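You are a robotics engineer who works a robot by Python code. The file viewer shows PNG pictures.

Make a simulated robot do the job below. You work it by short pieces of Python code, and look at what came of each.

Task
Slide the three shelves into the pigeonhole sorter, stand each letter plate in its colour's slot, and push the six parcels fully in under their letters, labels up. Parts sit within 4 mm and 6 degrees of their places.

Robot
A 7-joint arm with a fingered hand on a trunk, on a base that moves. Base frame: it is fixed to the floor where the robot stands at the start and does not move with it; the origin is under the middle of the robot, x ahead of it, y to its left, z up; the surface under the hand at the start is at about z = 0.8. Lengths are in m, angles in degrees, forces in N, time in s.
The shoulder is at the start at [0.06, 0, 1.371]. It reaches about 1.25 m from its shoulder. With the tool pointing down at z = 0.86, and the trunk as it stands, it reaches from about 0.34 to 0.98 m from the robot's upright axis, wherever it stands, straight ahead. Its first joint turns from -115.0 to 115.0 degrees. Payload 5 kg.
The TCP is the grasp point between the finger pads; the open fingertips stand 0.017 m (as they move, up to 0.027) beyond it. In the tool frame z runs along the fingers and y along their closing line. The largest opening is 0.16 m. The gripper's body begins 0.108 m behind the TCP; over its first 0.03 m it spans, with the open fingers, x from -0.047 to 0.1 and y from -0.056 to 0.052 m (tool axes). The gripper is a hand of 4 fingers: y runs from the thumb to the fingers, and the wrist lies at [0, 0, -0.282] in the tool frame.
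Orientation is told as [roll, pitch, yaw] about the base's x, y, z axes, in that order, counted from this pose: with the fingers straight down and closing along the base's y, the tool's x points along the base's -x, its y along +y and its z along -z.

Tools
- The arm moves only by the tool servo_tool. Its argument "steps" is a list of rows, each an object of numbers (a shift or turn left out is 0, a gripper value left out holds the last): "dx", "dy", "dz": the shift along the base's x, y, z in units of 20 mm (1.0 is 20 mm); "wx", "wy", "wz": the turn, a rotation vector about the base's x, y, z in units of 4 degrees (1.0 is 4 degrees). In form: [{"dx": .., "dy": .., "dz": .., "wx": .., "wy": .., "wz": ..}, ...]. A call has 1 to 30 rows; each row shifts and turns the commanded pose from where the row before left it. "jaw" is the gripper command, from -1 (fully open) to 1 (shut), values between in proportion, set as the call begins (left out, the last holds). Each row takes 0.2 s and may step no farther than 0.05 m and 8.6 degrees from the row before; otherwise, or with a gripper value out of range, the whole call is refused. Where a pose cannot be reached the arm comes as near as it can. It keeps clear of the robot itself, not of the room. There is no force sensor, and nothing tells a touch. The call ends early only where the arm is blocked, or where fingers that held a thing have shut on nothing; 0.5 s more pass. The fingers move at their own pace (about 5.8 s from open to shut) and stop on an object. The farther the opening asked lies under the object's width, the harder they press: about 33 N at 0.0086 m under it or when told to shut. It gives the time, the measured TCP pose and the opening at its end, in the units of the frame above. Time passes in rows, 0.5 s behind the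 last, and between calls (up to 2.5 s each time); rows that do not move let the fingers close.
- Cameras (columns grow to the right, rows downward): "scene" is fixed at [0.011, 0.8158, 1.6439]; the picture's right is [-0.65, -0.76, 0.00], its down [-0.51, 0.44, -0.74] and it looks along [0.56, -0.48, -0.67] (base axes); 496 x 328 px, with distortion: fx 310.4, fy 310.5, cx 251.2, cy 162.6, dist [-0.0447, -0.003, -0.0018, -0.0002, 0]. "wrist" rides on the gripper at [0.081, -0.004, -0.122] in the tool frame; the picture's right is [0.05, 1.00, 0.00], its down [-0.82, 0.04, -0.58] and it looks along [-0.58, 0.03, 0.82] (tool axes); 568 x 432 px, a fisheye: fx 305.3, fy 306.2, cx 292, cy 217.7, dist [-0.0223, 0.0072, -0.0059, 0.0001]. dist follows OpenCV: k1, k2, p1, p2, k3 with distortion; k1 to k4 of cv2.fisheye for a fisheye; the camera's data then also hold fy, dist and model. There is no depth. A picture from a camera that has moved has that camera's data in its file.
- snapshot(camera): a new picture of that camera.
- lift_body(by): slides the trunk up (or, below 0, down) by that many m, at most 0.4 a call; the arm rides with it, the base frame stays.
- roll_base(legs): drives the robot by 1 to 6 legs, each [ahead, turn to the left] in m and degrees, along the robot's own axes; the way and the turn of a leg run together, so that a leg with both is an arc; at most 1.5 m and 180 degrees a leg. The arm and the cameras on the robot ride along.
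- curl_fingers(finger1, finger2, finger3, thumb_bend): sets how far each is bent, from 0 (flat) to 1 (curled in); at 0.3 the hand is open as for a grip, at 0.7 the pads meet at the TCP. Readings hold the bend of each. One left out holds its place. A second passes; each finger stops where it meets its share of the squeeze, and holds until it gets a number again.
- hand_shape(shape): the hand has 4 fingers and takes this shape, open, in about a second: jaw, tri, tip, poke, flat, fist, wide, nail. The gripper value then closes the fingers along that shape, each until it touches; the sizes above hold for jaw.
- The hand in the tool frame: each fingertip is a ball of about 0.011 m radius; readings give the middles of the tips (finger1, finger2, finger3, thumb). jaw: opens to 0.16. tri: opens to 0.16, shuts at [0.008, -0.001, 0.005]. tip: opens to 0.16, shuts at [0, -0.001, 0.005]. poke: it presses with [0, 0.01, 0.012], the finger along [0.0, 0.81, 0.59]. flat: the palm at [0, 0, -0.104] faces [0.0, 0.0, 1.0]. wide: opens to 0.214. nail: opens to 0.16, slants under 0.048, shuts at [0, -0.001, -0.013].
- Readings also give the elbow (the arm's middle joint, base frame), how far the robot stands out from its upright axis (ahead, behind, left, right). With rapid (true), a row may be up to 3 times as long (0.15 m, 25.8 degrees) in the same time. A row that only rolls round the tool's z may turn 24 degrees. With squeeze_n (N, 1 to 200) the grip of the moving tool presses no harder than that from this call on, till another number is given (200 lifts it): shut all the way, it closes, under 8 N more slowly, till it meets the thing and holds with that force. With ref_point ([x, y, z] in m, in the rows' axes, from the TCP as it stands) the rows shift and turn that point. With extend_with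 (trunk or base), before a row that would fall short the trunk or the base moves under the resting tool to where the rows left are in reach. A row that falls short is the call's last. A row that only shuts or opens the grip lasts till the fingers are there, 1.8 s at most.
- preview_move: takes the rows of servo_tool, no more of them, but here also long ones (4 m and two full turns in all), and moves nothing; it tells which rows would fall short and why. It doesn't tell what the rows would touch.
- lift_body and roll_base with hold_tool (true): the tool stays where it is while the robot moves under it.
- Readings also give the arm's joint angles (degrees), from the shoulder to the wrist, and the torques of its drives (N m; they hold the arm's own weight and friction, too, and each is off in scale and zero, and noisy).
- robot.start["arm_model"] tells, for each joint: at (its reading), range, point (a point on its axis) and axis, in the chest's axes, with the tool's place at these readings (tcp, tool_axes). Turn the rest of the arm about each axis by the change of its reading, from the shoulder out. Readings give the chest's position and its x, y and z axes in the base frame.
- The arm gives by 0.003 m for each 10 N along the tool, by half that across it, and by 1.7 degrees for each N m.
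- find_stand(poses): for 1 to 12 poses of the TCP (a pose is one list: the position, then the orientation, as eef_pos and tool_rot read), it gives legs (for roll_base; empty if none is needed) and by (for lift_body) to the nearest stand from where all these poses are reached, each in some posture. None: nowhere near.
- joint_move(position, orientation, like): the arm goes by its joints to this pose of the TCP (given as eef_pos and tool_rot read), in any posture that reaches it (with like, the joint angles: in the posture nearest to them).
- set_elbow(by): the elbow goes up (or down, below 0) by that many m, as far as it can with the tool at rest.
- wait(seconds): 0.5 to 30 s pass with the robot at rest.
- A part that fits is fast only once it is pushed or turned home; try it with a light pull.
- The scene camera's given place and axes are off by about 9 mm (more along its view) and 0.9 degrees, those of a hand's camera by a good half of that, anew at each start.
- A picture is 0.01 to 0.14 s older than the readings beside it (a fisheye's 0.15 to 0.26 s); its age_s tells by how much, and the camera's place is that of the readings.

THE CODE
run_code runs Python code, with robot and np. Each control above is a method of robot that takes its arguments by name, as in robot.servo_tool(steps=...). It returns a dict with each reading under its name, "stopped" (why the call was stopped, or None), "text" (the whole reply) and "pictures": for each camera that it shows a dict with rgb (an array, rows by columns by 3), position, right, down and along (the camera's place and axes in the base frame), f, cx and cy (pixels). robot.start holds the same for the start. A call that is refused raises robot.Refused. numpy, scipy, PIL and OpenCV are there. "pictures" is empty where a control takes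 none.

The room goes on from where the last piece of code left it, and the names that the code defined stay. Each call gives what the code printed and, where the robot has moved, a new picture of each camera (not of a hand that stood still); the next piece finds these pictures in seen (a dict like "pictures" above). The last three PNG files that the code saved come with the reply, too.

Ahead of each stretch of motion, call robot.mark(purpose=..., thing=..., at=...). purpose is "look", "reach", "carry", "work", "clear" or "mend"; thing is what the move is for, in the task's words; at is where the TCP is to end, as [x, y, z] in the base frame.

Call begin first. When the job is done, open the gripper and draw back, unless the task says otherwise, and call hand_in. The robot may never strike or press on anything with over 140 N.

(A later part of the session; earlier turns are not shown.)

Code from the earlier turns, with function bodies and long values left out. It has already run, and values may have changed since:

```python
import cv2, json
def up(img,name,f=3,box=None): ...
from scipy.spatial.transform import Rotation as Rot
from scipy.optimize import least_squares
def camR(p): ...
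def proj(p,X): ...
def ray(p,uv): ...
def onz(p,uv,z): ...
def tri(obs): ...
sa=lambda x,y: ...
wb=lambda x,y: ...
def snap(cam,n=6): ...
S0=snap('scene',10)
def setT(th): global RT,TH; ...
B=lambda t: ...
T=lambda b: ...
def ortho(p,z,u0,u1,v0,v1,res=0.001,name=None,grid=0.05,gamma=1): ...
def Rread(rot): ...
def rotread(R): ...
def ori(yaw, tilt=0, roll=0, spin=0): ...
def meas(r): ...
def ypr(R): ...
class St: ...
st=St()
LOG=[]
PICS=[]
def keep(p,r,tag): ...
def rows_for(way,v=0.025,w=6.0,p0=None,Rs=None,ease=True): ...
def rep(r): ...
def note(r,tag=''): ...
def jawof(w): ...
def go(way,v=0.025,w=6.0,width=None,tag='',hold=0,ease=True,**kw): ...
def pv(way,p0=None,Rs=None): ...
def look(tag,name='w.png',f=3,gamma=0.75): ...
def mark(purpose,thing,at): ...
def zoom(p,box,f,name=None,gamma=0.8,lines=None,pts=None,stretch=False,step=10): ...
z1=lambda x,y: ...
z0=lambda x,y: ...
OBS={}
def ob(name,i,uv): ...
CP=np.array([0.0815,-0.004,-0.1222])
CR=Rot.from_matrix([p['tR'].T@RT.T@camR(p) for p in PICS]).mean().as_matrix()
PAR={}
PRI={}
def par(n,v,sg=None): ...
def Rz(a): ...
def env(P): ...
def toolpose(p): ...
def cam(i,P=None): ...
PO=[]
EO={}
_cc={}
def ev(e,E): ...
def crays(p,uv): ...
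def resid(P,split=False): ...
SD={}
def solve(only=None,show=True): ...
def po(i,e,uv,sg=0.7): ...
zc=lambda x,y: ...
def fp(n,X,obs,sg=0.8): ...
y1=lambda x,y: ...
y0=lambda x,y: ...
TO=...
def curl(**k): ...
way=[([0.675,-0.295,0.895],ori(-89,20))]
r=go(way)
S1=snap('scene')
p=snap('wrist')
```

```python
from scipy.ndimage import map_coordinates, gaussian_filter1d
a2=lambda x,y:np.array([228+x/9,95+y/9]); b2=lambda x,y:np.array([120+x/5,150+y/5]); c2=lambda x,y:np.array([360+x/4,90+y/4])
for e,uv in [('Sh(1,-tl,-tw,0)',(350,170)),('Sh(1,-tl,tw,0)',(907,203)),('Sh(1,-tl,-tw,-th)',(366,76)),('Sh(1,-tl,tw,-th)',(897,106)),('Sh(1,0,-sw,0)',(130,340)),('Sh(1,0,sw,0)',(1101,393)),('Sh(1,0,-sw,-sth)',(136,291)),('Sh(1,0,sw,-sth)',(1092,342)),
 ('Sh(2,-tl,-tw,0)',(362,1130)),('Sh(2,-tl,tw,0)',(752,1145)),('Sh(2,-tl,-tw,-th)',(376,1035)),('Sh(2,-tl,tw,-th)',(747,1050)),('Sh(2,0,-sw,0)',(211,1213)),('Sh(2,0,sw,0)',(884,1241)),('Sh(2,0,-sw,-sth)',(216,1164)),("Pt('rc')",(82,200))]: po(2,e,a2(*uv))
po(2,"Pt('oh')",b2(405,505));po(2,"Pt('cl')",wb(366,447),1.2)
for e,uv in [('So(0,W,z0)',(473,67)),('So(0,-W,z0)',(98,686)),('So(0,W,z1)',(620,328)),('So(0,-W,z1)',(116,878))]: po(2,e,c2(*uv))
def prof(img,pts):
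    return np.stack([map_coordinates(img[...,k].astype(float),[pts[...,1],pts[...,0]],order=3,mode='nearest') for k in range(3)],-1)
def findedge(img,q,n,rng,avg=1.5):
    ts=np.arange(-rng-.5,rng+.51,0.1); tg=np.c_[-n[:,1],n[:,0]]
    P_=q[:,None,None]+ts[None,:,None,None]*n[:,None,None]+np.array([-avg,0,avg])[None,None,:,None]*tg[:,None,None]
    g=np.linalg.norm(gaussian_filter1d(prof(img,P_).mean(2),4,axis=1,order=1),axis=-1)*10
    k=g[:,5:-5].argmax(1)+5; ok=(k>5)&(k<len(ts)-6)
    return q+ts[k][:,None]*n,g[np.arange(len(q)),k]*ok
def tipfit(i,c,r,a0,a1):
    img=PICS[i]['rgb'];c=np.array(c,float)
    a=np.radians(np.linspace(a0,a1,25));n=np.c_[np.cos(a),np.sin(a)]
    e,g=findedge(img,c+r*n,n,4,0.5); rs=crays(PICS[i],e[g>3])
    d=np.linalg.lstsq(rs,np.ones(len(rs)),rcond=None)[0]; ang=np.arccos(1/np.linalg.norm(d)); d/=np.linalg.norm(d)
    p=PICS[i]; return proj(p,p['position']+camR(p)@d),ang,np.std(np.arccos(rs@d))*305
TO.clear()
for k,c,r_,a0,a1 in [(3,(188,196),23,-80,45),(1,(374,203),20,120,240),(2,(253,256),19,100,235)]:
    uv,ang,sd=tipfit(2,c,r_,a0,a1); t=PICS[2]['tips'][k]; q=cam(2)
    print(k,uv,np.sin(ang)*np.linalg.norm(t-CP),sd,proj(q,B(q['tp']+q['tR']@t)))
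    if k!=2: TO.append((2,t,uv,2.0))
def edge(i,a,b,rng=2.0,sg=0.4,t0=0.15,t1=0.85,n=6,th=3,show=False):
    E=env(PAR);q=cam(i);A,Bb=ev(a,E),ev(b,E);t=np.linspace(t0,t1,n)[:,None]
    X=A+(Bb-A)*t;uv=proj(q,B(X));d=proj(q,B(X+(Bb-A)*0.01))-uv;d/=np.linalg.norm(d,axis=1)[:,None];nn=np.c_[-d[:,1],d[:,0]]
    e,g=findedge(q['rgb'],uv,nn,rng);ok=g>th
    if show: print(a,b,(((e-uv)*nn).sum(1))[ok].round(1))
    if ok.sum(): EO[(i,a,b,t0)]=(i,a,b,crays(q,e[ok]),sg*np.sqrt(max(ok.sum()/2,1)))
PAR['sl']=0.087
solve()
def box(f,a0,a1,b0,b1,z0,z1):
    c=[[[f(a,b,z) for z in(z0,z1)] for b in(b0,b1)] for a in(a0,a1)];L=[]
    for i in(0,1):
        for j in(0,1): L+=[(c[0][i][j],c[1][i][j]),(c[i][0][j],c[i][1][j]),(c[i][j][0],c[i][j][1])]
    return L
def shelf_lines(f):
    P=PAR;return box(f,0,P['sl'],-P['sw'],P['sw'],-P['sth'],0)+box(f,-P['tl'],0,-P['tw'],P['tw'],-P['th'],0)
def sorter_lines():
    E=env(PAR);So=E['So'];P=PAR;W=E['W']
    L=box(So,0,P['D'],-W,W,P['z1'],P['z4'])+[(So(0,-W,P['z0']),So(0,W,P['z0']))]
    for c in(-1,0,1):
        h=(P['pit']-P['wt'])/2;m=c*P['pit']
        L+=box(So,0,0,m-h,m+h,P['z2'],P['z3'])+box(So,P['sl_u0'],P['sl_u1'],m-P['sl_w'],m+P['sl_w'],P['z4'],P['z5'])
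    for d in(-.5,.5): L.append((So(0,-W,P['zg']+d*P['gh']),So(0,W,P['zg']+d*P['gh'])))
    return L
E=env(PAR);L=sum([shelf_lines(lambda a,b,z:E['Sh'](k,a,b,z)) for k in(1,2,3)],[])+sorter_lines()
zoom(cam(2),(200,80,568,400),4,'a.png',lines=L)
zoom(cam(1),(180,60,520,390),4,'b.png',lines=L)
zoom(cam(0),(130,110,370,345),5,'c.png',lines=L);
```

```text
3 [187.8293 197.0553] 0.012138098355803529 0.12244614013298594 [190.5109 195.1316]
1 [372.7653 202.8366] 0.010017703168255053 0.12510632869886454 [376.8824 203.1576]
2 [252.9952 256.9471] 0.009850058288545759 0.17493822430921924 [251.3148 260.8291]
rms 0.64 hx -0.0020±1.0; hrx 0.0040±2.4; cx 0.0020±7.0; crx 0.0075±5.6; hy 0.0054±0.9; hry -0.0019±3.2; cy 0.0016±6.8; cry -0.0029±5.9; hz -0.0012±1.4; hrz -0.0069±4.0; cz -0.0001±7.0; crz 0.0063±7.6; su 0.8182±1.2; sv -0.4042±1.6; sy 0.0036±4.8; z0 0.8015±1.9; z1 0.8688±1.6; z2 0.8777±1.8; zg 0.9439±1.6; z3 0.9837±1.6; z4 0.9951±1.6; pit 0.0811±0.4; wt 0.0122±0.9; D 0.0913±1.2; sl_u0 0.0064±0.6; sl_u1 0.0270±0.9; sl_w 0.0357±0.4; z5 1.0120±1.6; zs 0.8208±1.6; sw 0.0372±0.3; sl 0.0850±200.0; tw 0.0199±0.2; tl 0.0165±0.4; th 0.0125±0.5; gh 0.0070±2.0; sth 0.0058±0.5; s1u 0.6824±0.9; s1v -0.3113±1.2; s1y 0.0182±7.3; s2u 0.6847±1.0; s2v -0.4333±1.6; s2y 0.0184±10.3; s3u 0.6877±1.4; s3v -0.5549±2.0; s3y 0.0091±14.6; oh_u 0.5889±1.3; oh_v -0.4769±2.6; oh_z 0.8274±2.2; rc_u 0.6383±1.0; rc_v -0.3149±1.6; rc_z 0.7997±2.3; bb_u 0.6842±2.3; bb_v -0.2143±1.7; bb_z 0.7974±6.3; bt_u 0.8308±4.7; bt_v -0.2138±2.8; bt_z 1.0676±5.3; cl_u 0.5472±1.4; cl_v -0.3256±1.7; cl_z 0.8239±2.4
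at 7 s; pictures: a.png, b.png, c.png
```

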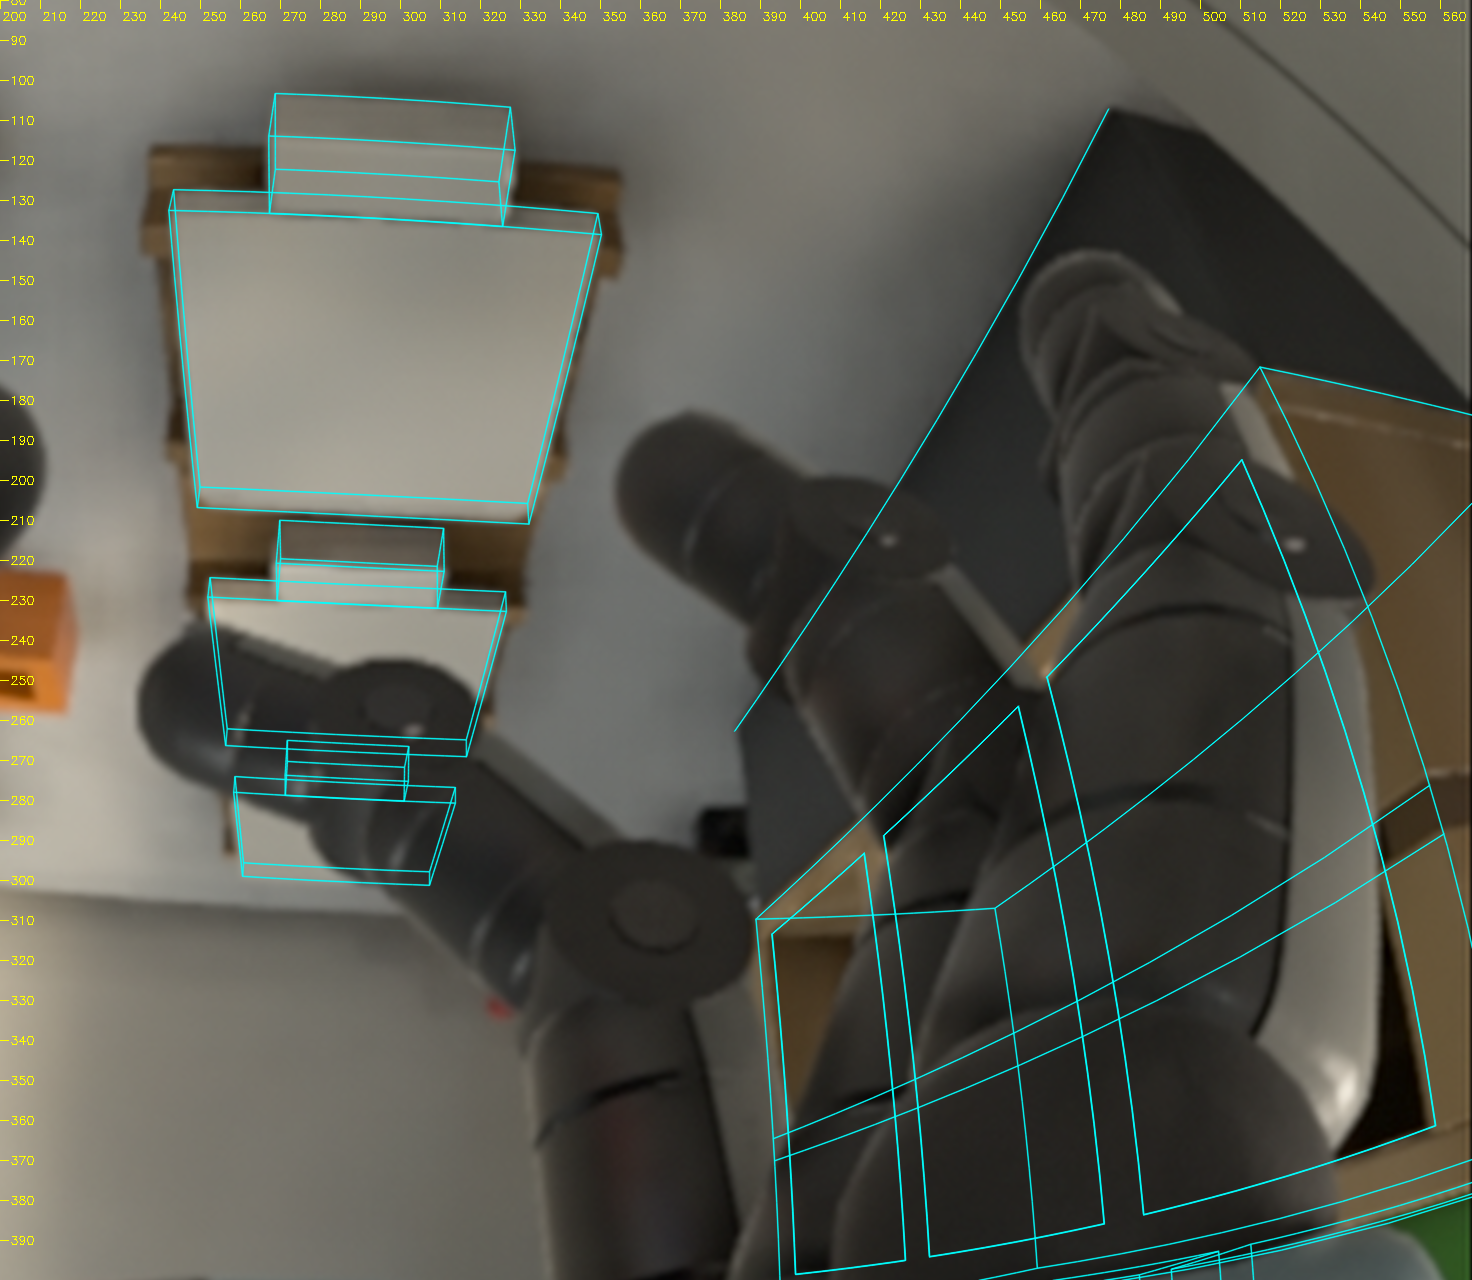

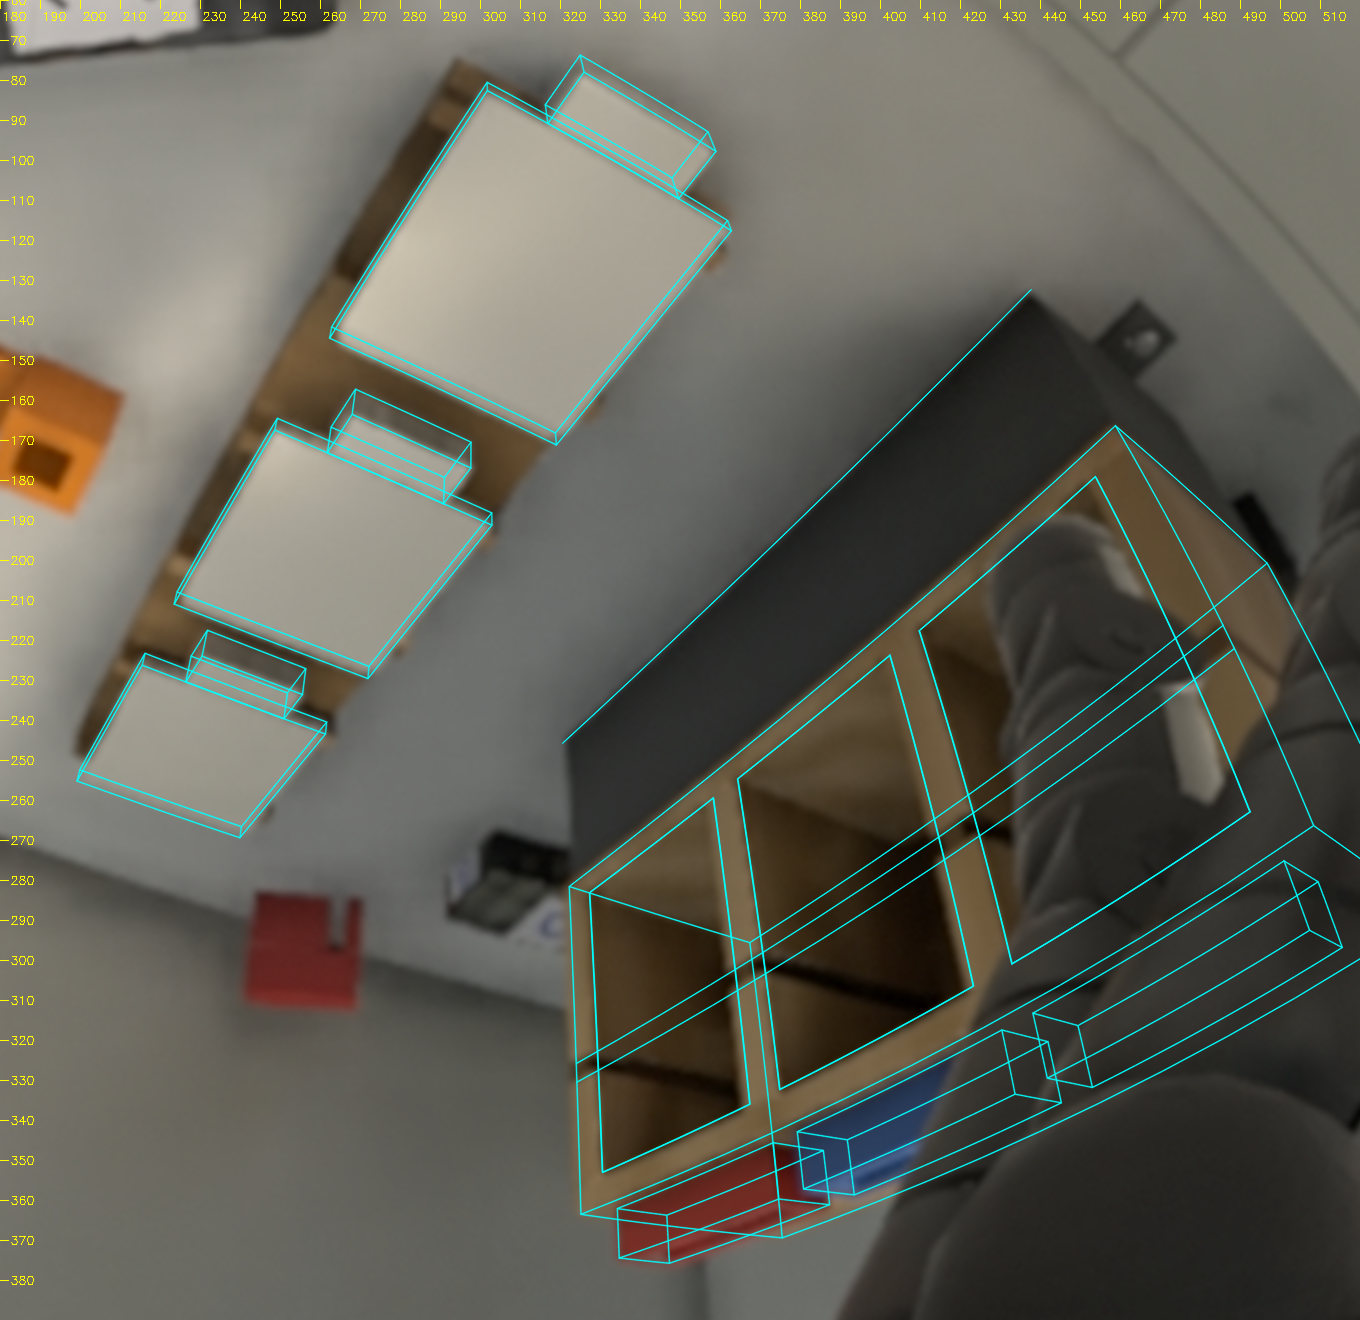

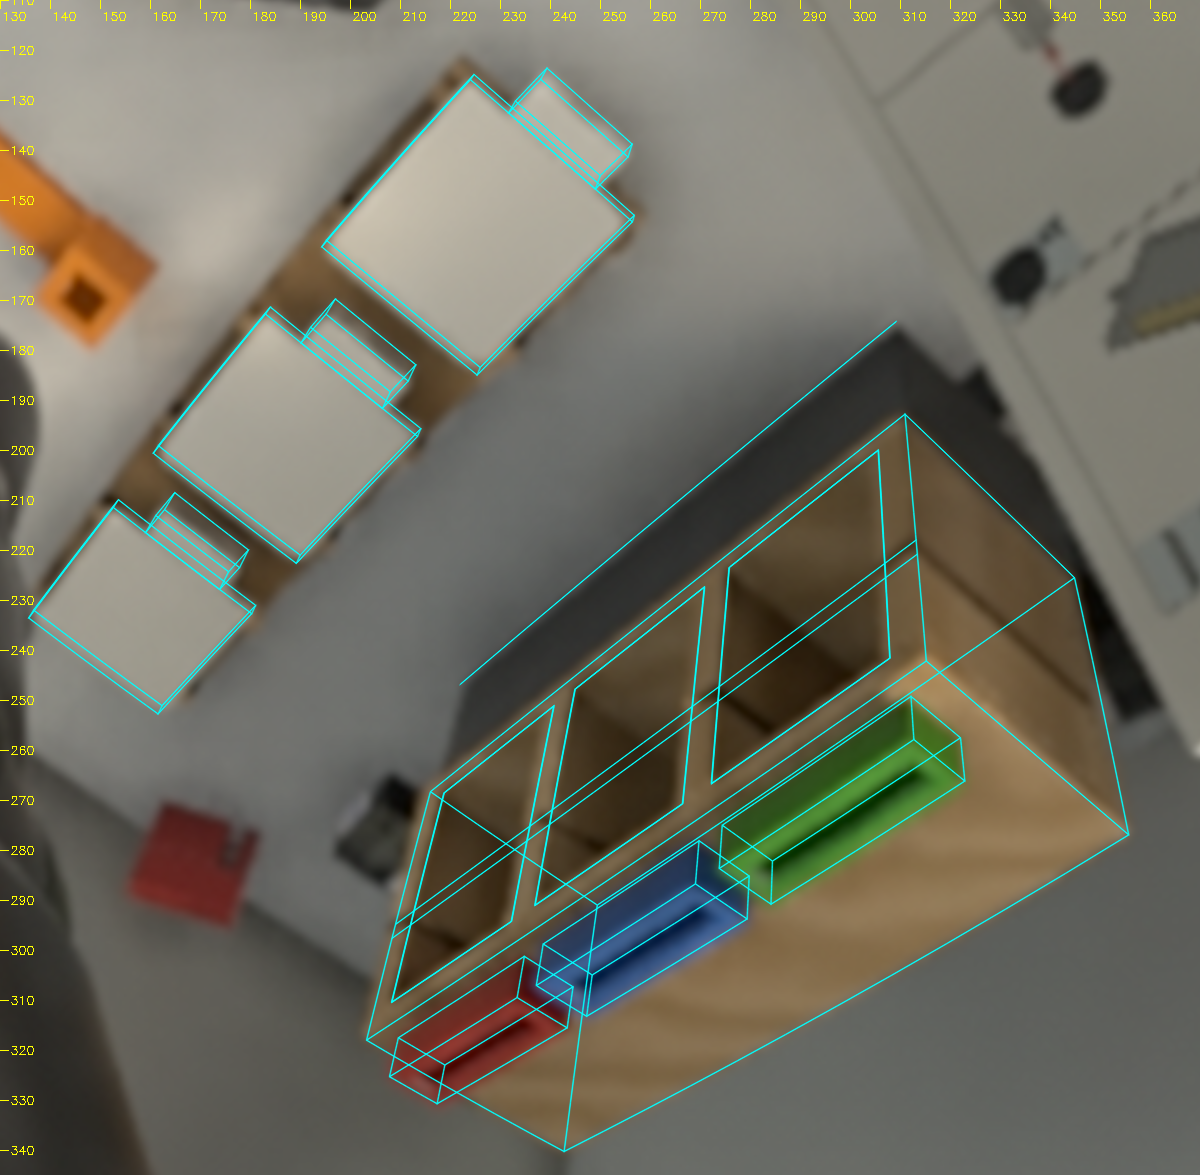

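```python
r=robot.snapshot(camera='wrist');print(r['text'],r['taken'],r['pictures']['wrist']['age_s'])
PIN=np.array([0,-0.001,0.005])
def grasp_pose(k,tilt,back=0.012,dz=-0.0055):
    E=env(PAR);R=ori(-90+np.degrees(PAR['s%dy'%k]),tilt); return E['Sh'](k,-back,0,dz)-R@PIN,R
g,R=grasp_pose(1,22); print(g)
mark('reach','first shelf',g)
r=go([(g+[0,0.003,0.02],R),(g,R)],v=0.015,hold=1); print(r['fingertips'],r['bend']); look('at shelf 1',None)
E=env(PAR);L=sum([shelf_lines(lambda a,b,z:E['Sh'](k,a,b,z)) for k in(1,2,3)],[])
q=cam(-1)
zoom(q,(150,130,420,340),5,'a.png',lines=L,pts=[q['tp']+q['tR']@t for t in q['tips']])
zoom(q,(200,150,370,310),8,'b.png',stretch=True);
```

```text
taken  0.241
[ 0.6831 -0.2974  0.82  ]
t 8.8 stop None | p [ 0.6849 -0.2971  0.8222] ypr [-88.8  21.9   1.2] | err mm [1.8 0.3 2.2] deg [ 0.1 -1.2  0.1] | w 0.135 q [-49.1, 71.4, -20.4, 94.8, -11.7, 12.1, 6.7]
[[0.03, 0.0972, 0.0034], [0.0001, 0.0473, 0.0058], [-0.0299, -0.0268, -0.0486], [0.0004, -0.0493, 0.0041]] [0.24, 0.52, 0.98, 0.52]
pic 3 at shelf 1
at 9 s; pictures: scene, wrist, a.png, b.png
```

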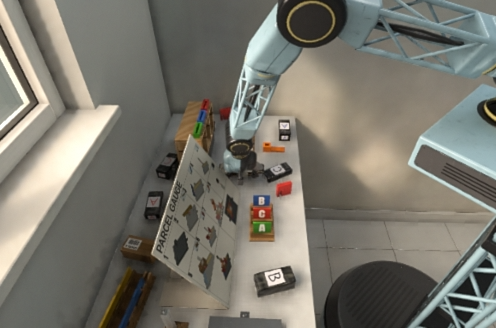

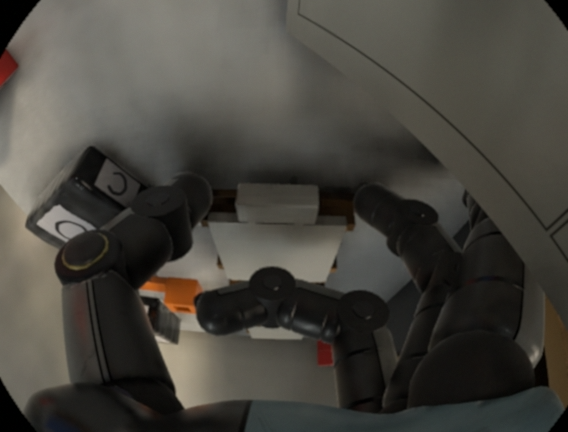

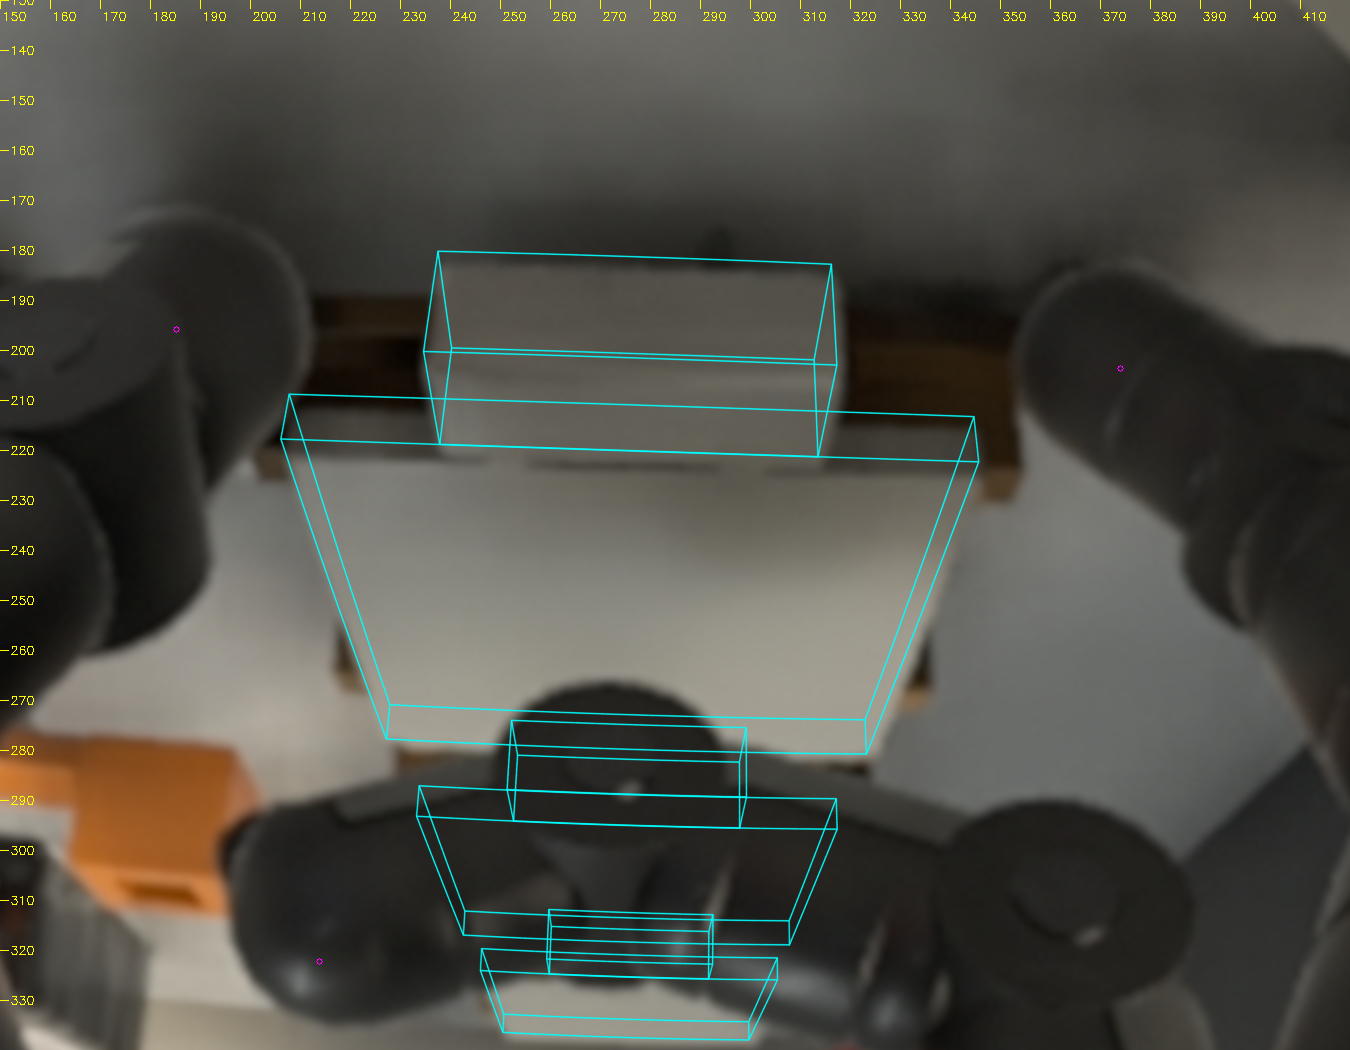

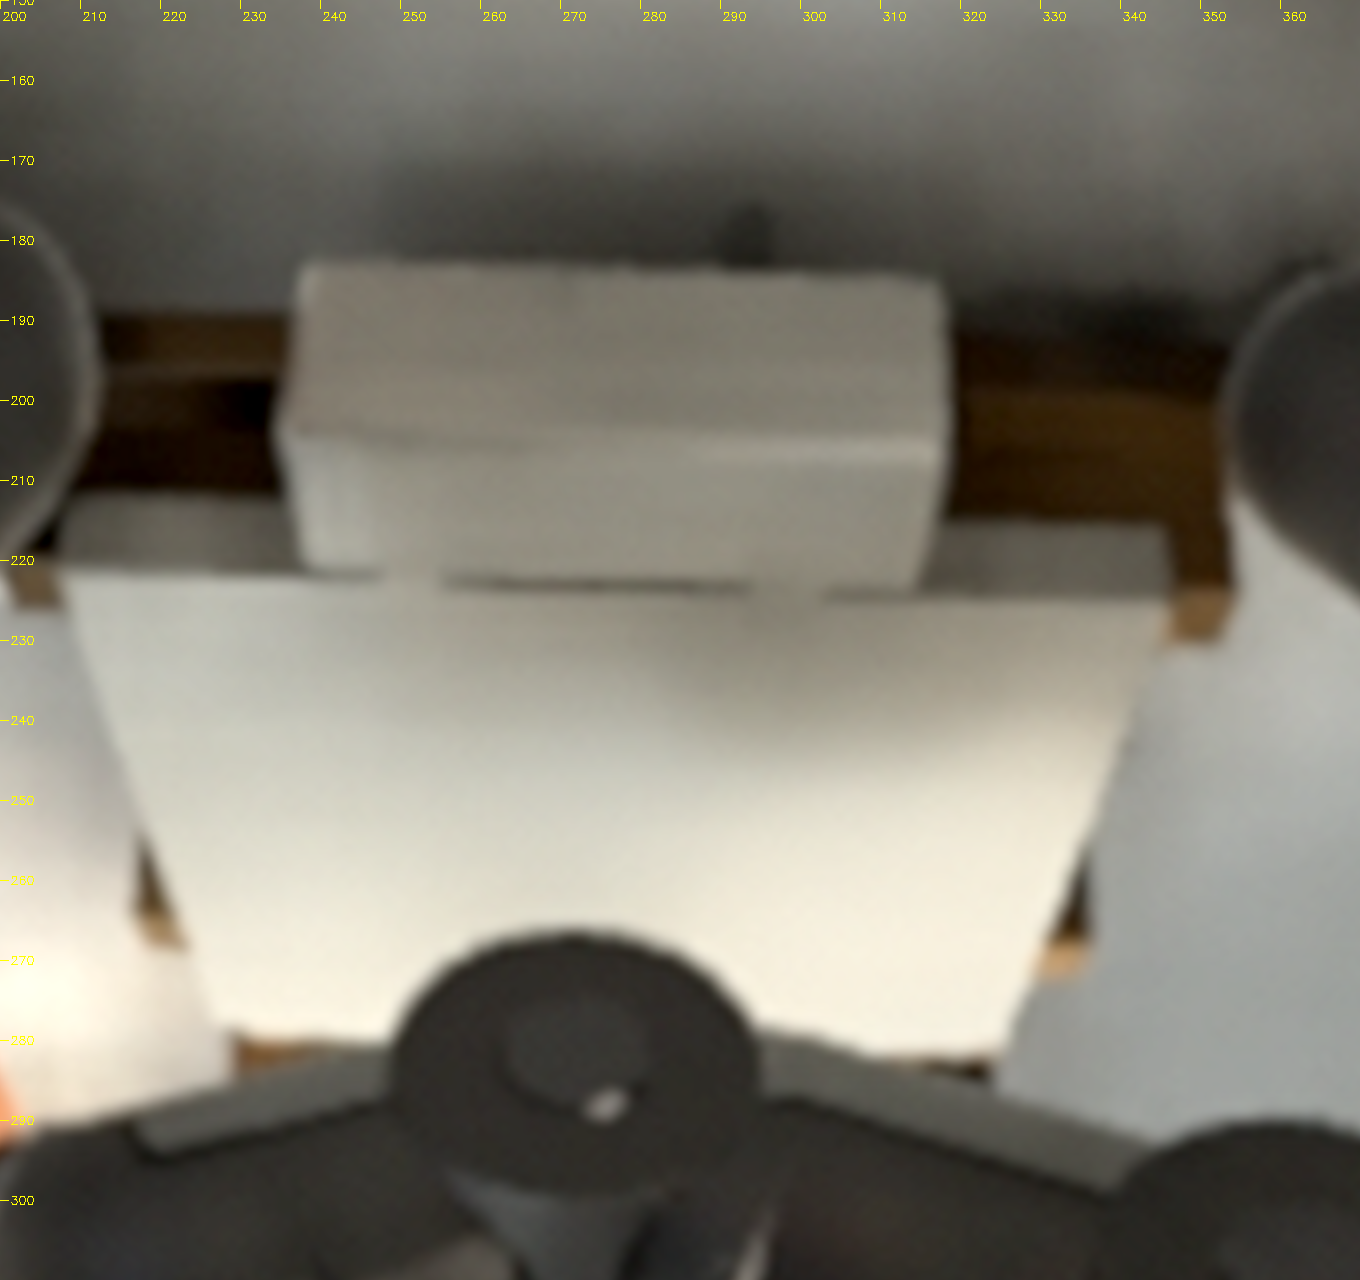

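```python
_,pp,RR=rows_for([([0.63,-0.31,1.0],ori(-62,12))],p0=PICS[0]['cp'],Rs=PICS[0]['cR']); PICS[1]['mv']=(pp[-1]-pp[-2],Rot.from_matrix(RR[-1]@RR[-2].T).as_rotvec())
_,pp,RR=rows_for([([0.675,-0.295,0.895],ori(-89,20))],p0=PICS[1]['cp'],Rs=PICS[1]['cR']); PICS[2]['mv']=(pp[-1]-pp[-2],Rot.from_matrix(RR[-1]@RR[-2].T).as_rotvec())
par('lag',0.1,0.15)
def cam(i,P=None):
    P=P or PAR
    if isinstance(i,dict) or i=='S':
        p=i if isinstance(i,dict) else S0; q=dict(p); pos=p['position']+[P['c'+k] for k in 'xyz']; R=camR(p)@Rot.from_rotvec([P['cr'+k] for k in 'xyz']).as_matrix()
    else:
        i=i%len(PICS); p=PICS[i]; q=dict(p); tp,tR=toolpose(p)
        if 'mv' in p: tp=tp-P['lag']*p['mv'][0]; tR=Rot.from_rotvec(-P['lag']*p['mv'][1]).as_matrix()@tR
        tp=tp+[P.get('n%d%s'%(i,k),0) for k in 'xyz']; tR=Rot.from_rotvec([P.get('n%dr%s'%(i,k),0) for k in 'xyz']).as_matrix()@tR
        pos=B(tp+tR@(CP+[P['h'+k] for k in 'xyz'])); R=RT@tR@CR@Rot.from_rotvec([P['hr'+k] for k in 'xyz']).as_matrix()
        q['tp'],q['tR']=tp,tR
    q['position']=pos;q['right'],q['down'],q['along']=R.T; return q
a3=lambda x,y:np.array([200+x/8,150+y/8])
for e,uv in [('Sh(1,-tl,-tw,0)',(274,428)),('Sh(1,-tl,tw,0)',(955,446)),('Sh(1,-tl,-tw,-th)',(298,260)),('Sh(1,-tl,tw,-th)',(946,278)),('Sh(1,0,-sw,0)',(56,566)),('Sh(1,0,sw,0)',(1174,598)),('Sh(1,0,-sw,-sth)',(66,489)),('Sh(1,0,sw,-sth)',(1170,522))]: po(3,e,a3(*uv))
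solve(show=False)
for i,ks in [(0,(1,2,3)),(1,(1,2,3)),(2,(1,)),(3,(1,))]:
    for k in ks:
        edge(i,'Sh(%d,0,-sw,0)'%k,'Sh(%d,sl,-sw,0)'%k);edge(i,'Sh(%d,0,sw,0)'%k,'Sh(%d,sl,sw,0)'%k);edge(i,'Sh(%d,sl,-sw,-0.002)'%k,'Sh(%d,sl,sw,-0.002)'%k) if i<3 else None
solve()
q=cam(3);print([q['tp']+q['tR']@t for t in q['tips']]); print([l[1]['joint torques'] for l in LOG[-2:]])
print(grasp_pose(1,22)[0],st.p)
```

```text
rms 0.57 hx -0.0025±0.9; hrx 0.0029±2.0; cx 0.0039±7.0; crx 0.0073±5.6; hy 0.0054±0.9; hry -0.0033±3.1; cy 0.0000±6.8; cry -0.0028±6.0; hz -0.0005±1.4; hrz -0.0051±3.4; cz -0.0008±7.0; crz 0.0066±7.5; su 0.8177±1.1; sv -0.4041±1.5; sy 0.0032±4.5; z0 0.8027±1.6; z1 0.8698±1.4; z2 0.8788±1.6; zg 0.9448±1.5; z3 0.9845±1.5; z4 0.9958±1.5; pit 0.0809±0.4; wt 0.0121±0.9; D 0.0908±1.2; sl_u0 0.0063±0.6; sl_u1 0.0267±0.9; sl_w 0.0357±0.4; z5 1.0126±1.5; zs 0.8224±1.2; sw 0.0370±0.2; sl 0.0863±0.4; tw 0.0200±0.1; tl 0.0164±0.3; th 0.0127±0.3; gh 0.0070±2.0; sth 0.0060±0.3; s1u 0.6822±0.9; s1v -0.3115±1.1; s1y 0.0187±4.7; s2u 0.6847±1.0; s2v -0.4329±1.3; s2y 0.0193±6.3; s3u 0.6874±1.3; s3v -0.5531±1.6; s3y 0.0148±7.9; oh_u 0.5892±1.3; oh_v -0.4765±2.4; oh_z 0.8286±2.1; rc_u 0.6385±1.0; rc_v -0.3148±1.5; rc_z 0.8015±2.2; bb_u 0.6845±2.3; bb_v -0.2149±1.7; bb_z 0.7984±6.3; bt_u 0.8302±4.7; bt_v -0.2142±2.8; bt_z 1.0682±5.3; cl_u 0.5479±1.3; cl_v -0.3256±1.6; cl_z 0.8255±2.3; lag 0.0846±40.5
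[array([ 0.7812, -0.268 ,  0.8091]), array([ 0.7317, -0.2976,  0.817 ]), array([ 0.6566, -0.3068,  0.8772]), array([ 0.6351, -0.2988,  0.8165])]
[[0.2, -53.19, -7.33, -6.75, -0.34, -0.54, 0.29], [1.2, -50.25, -6.16, -4.47, -0.49, 0.16, 0.09]]
[ 0.683  -0.2976  0.8215] [ 0.6831 -0.2974  0.82  ]
at 9 s; pictures: none, as the robot has not moved
```

```python
g,R=grasp_pose(1,22,dz=-0.006)
mark('reach','first shelf',g)
r=curl(finger1=0.1,finger2=0.56,thumb_bend=0.56)
r=go([(g,R)],squeeze_n=20)
r=curl(finger2=0.7,thumb_bend=0.7)
look('gripped shelf 1',None)
E=env(PAR);L=shelf_lines(lambda a,b,z:E['Sh'](1,a,b,z));q=cam(-1)
zoom(q,(170,150,400,310),6,'a.png',lines=L,pts=[q['tp']+q['tR']@t for t in q['tips']]);
```

```text
t 10.2 stop None | p [ 0.684  -0.2965  0.8189] ypr [-89.1  22.3   0. ] | err mm [ 0.9  0.9 -1.1] deg [-0.3 -0.  -0.1] | w 0.1498 q [-49.2, 71.8, -20.5, 93.9, -11.7, 13.8, 6.7]
  tips [[0.0303, 0.1151, -0.0083], [-0.0002, 0.037, 0.0058], [-0.0292, -0.0248, -0.0524], [0.0004, -0.0463, 0.0032]] bend [0.1, 0.57, 1.0, 0.53]
t 10.9 stop None | p [ 0.6843 -0.2981  0.8211] ypr [-89.   22.2   0.2] | err mm [ 1.4 -0.5  0.1] deg [-0.2 -0.2 -0.1] | w 0.1447 q [-49.2, 71.6, -20.5, 94.2, -11.7, 13.5, 6.7]
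t 12.3 stop None | p [ 0.6825 -0.2961  0.8234] ypr [-89.1  22.2  -0.2] | err mm [-0.5  1.4  2.4] deg [-0.2  0.2 -0.1] | w 0.1359 q [-49.2, 71.4, -20.4, 94.2, -11.8, 14.1, 6.6]
  tips [[0.0303, 0.1151, -0.0083], [0.0003, 0.0275, 0.0103], [-0.0292, -0.0248, -0.0524], [-0.0002, -0.0328, 0.0079]] bend [0.1, 0.6, 1.0, 0.65]
pic 4 gripped shelf 1
at 12 s; pictures: scene, wrist, a.png
```

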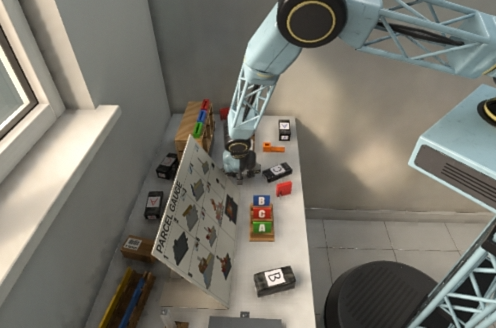

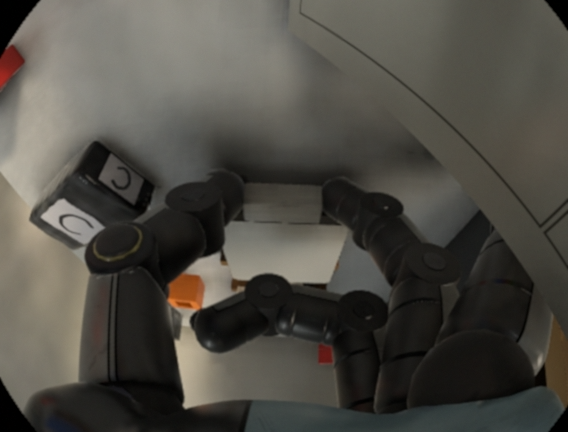

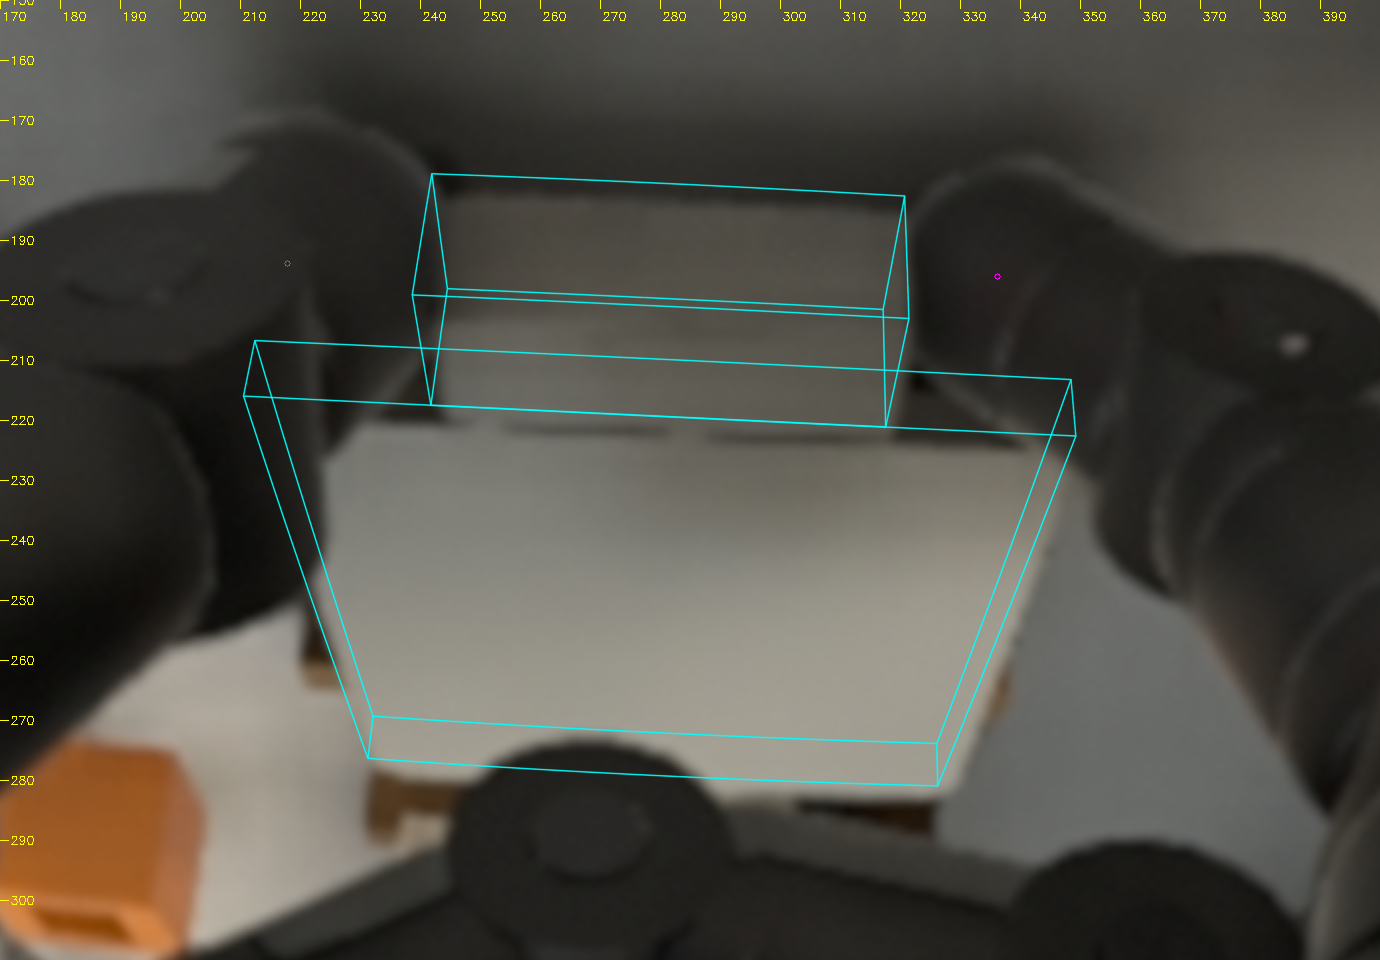

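```python
tgt=np.array([0.690,-0.323,0.950])
mark('carry','first shelf',tgt)
r=go([(st.p+[0,0,0.025],None),(st.p+[-0.004,-0.008,0.05],None)],v=0.015)
r=curl(finger1=0.42)
r=go([([0.675,-0.322,0.92],ori(-65,22)),(tgt,ori(0,22))],hold=1); print(r['fingertips'],r['bend'])
look('shelf 1 before green',None);q=cam(-1)
zoom(q,(0,100,568,432),3,'a.png',lines=sorter_lines(),step=20)
zoom(q,(170,160,410,410),6,'b.png');
```

```text
t 13.8 stop None | p [ 0.6801 -0.3057  0.8691] ypr [-89.   22.2  -0.1] | err mm [ 1.1 -0.1 -1.9] deg [-0.2  0.1 -0.1] | w 0.1343 q [-48.4, 66.4, -20.6, 97.6, -12.6, 14.9, 5.0]
t 14.8 stop None | p [ 0.6803 -0.3054  0.869 ] ypr [-89.1  22.2   0. ] | err mm [ 1.3  0.1 -2. ] deg [-0.2 -0.  -0.2] | w 0.1102 q [-48.4, 66.4, -20.6, 97.5, -12.6, 14.9, 5.0]
  tips [[0.0301, 0.091, 0.0056], [0.0001, 0.0293, 0.0111], [-0.0292, -0.0248, -0.0524], [0.0002, -0.0301, 0.0095]] bend [0.3, 0.59, 1.0, 0.67]
t 18.4 stop None | p [ 0.6891 -0.3225  0.9495] ypr [-0.1 21.9  0. ] | err mm [-0.9  0.5 -0.5] deg [ 0.   0.1 -0.1] | w 0.1085 q [-19.2, 53.1, 0.1, 108.6, -81.7, -9.8, -33.8]
[[0.03, 0.0895, 0.0055], [0.0001, 0.0293, 0.0111], [-0.0292, -0.0248, -0.0524], [0.0002, -0.0301, 0.0095]] [0.3, 0.59, 1.0, 0.67]
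pic 5 shelf 1 before green
at 18 s; pictures: scene, wrist, a.png, b.png
```

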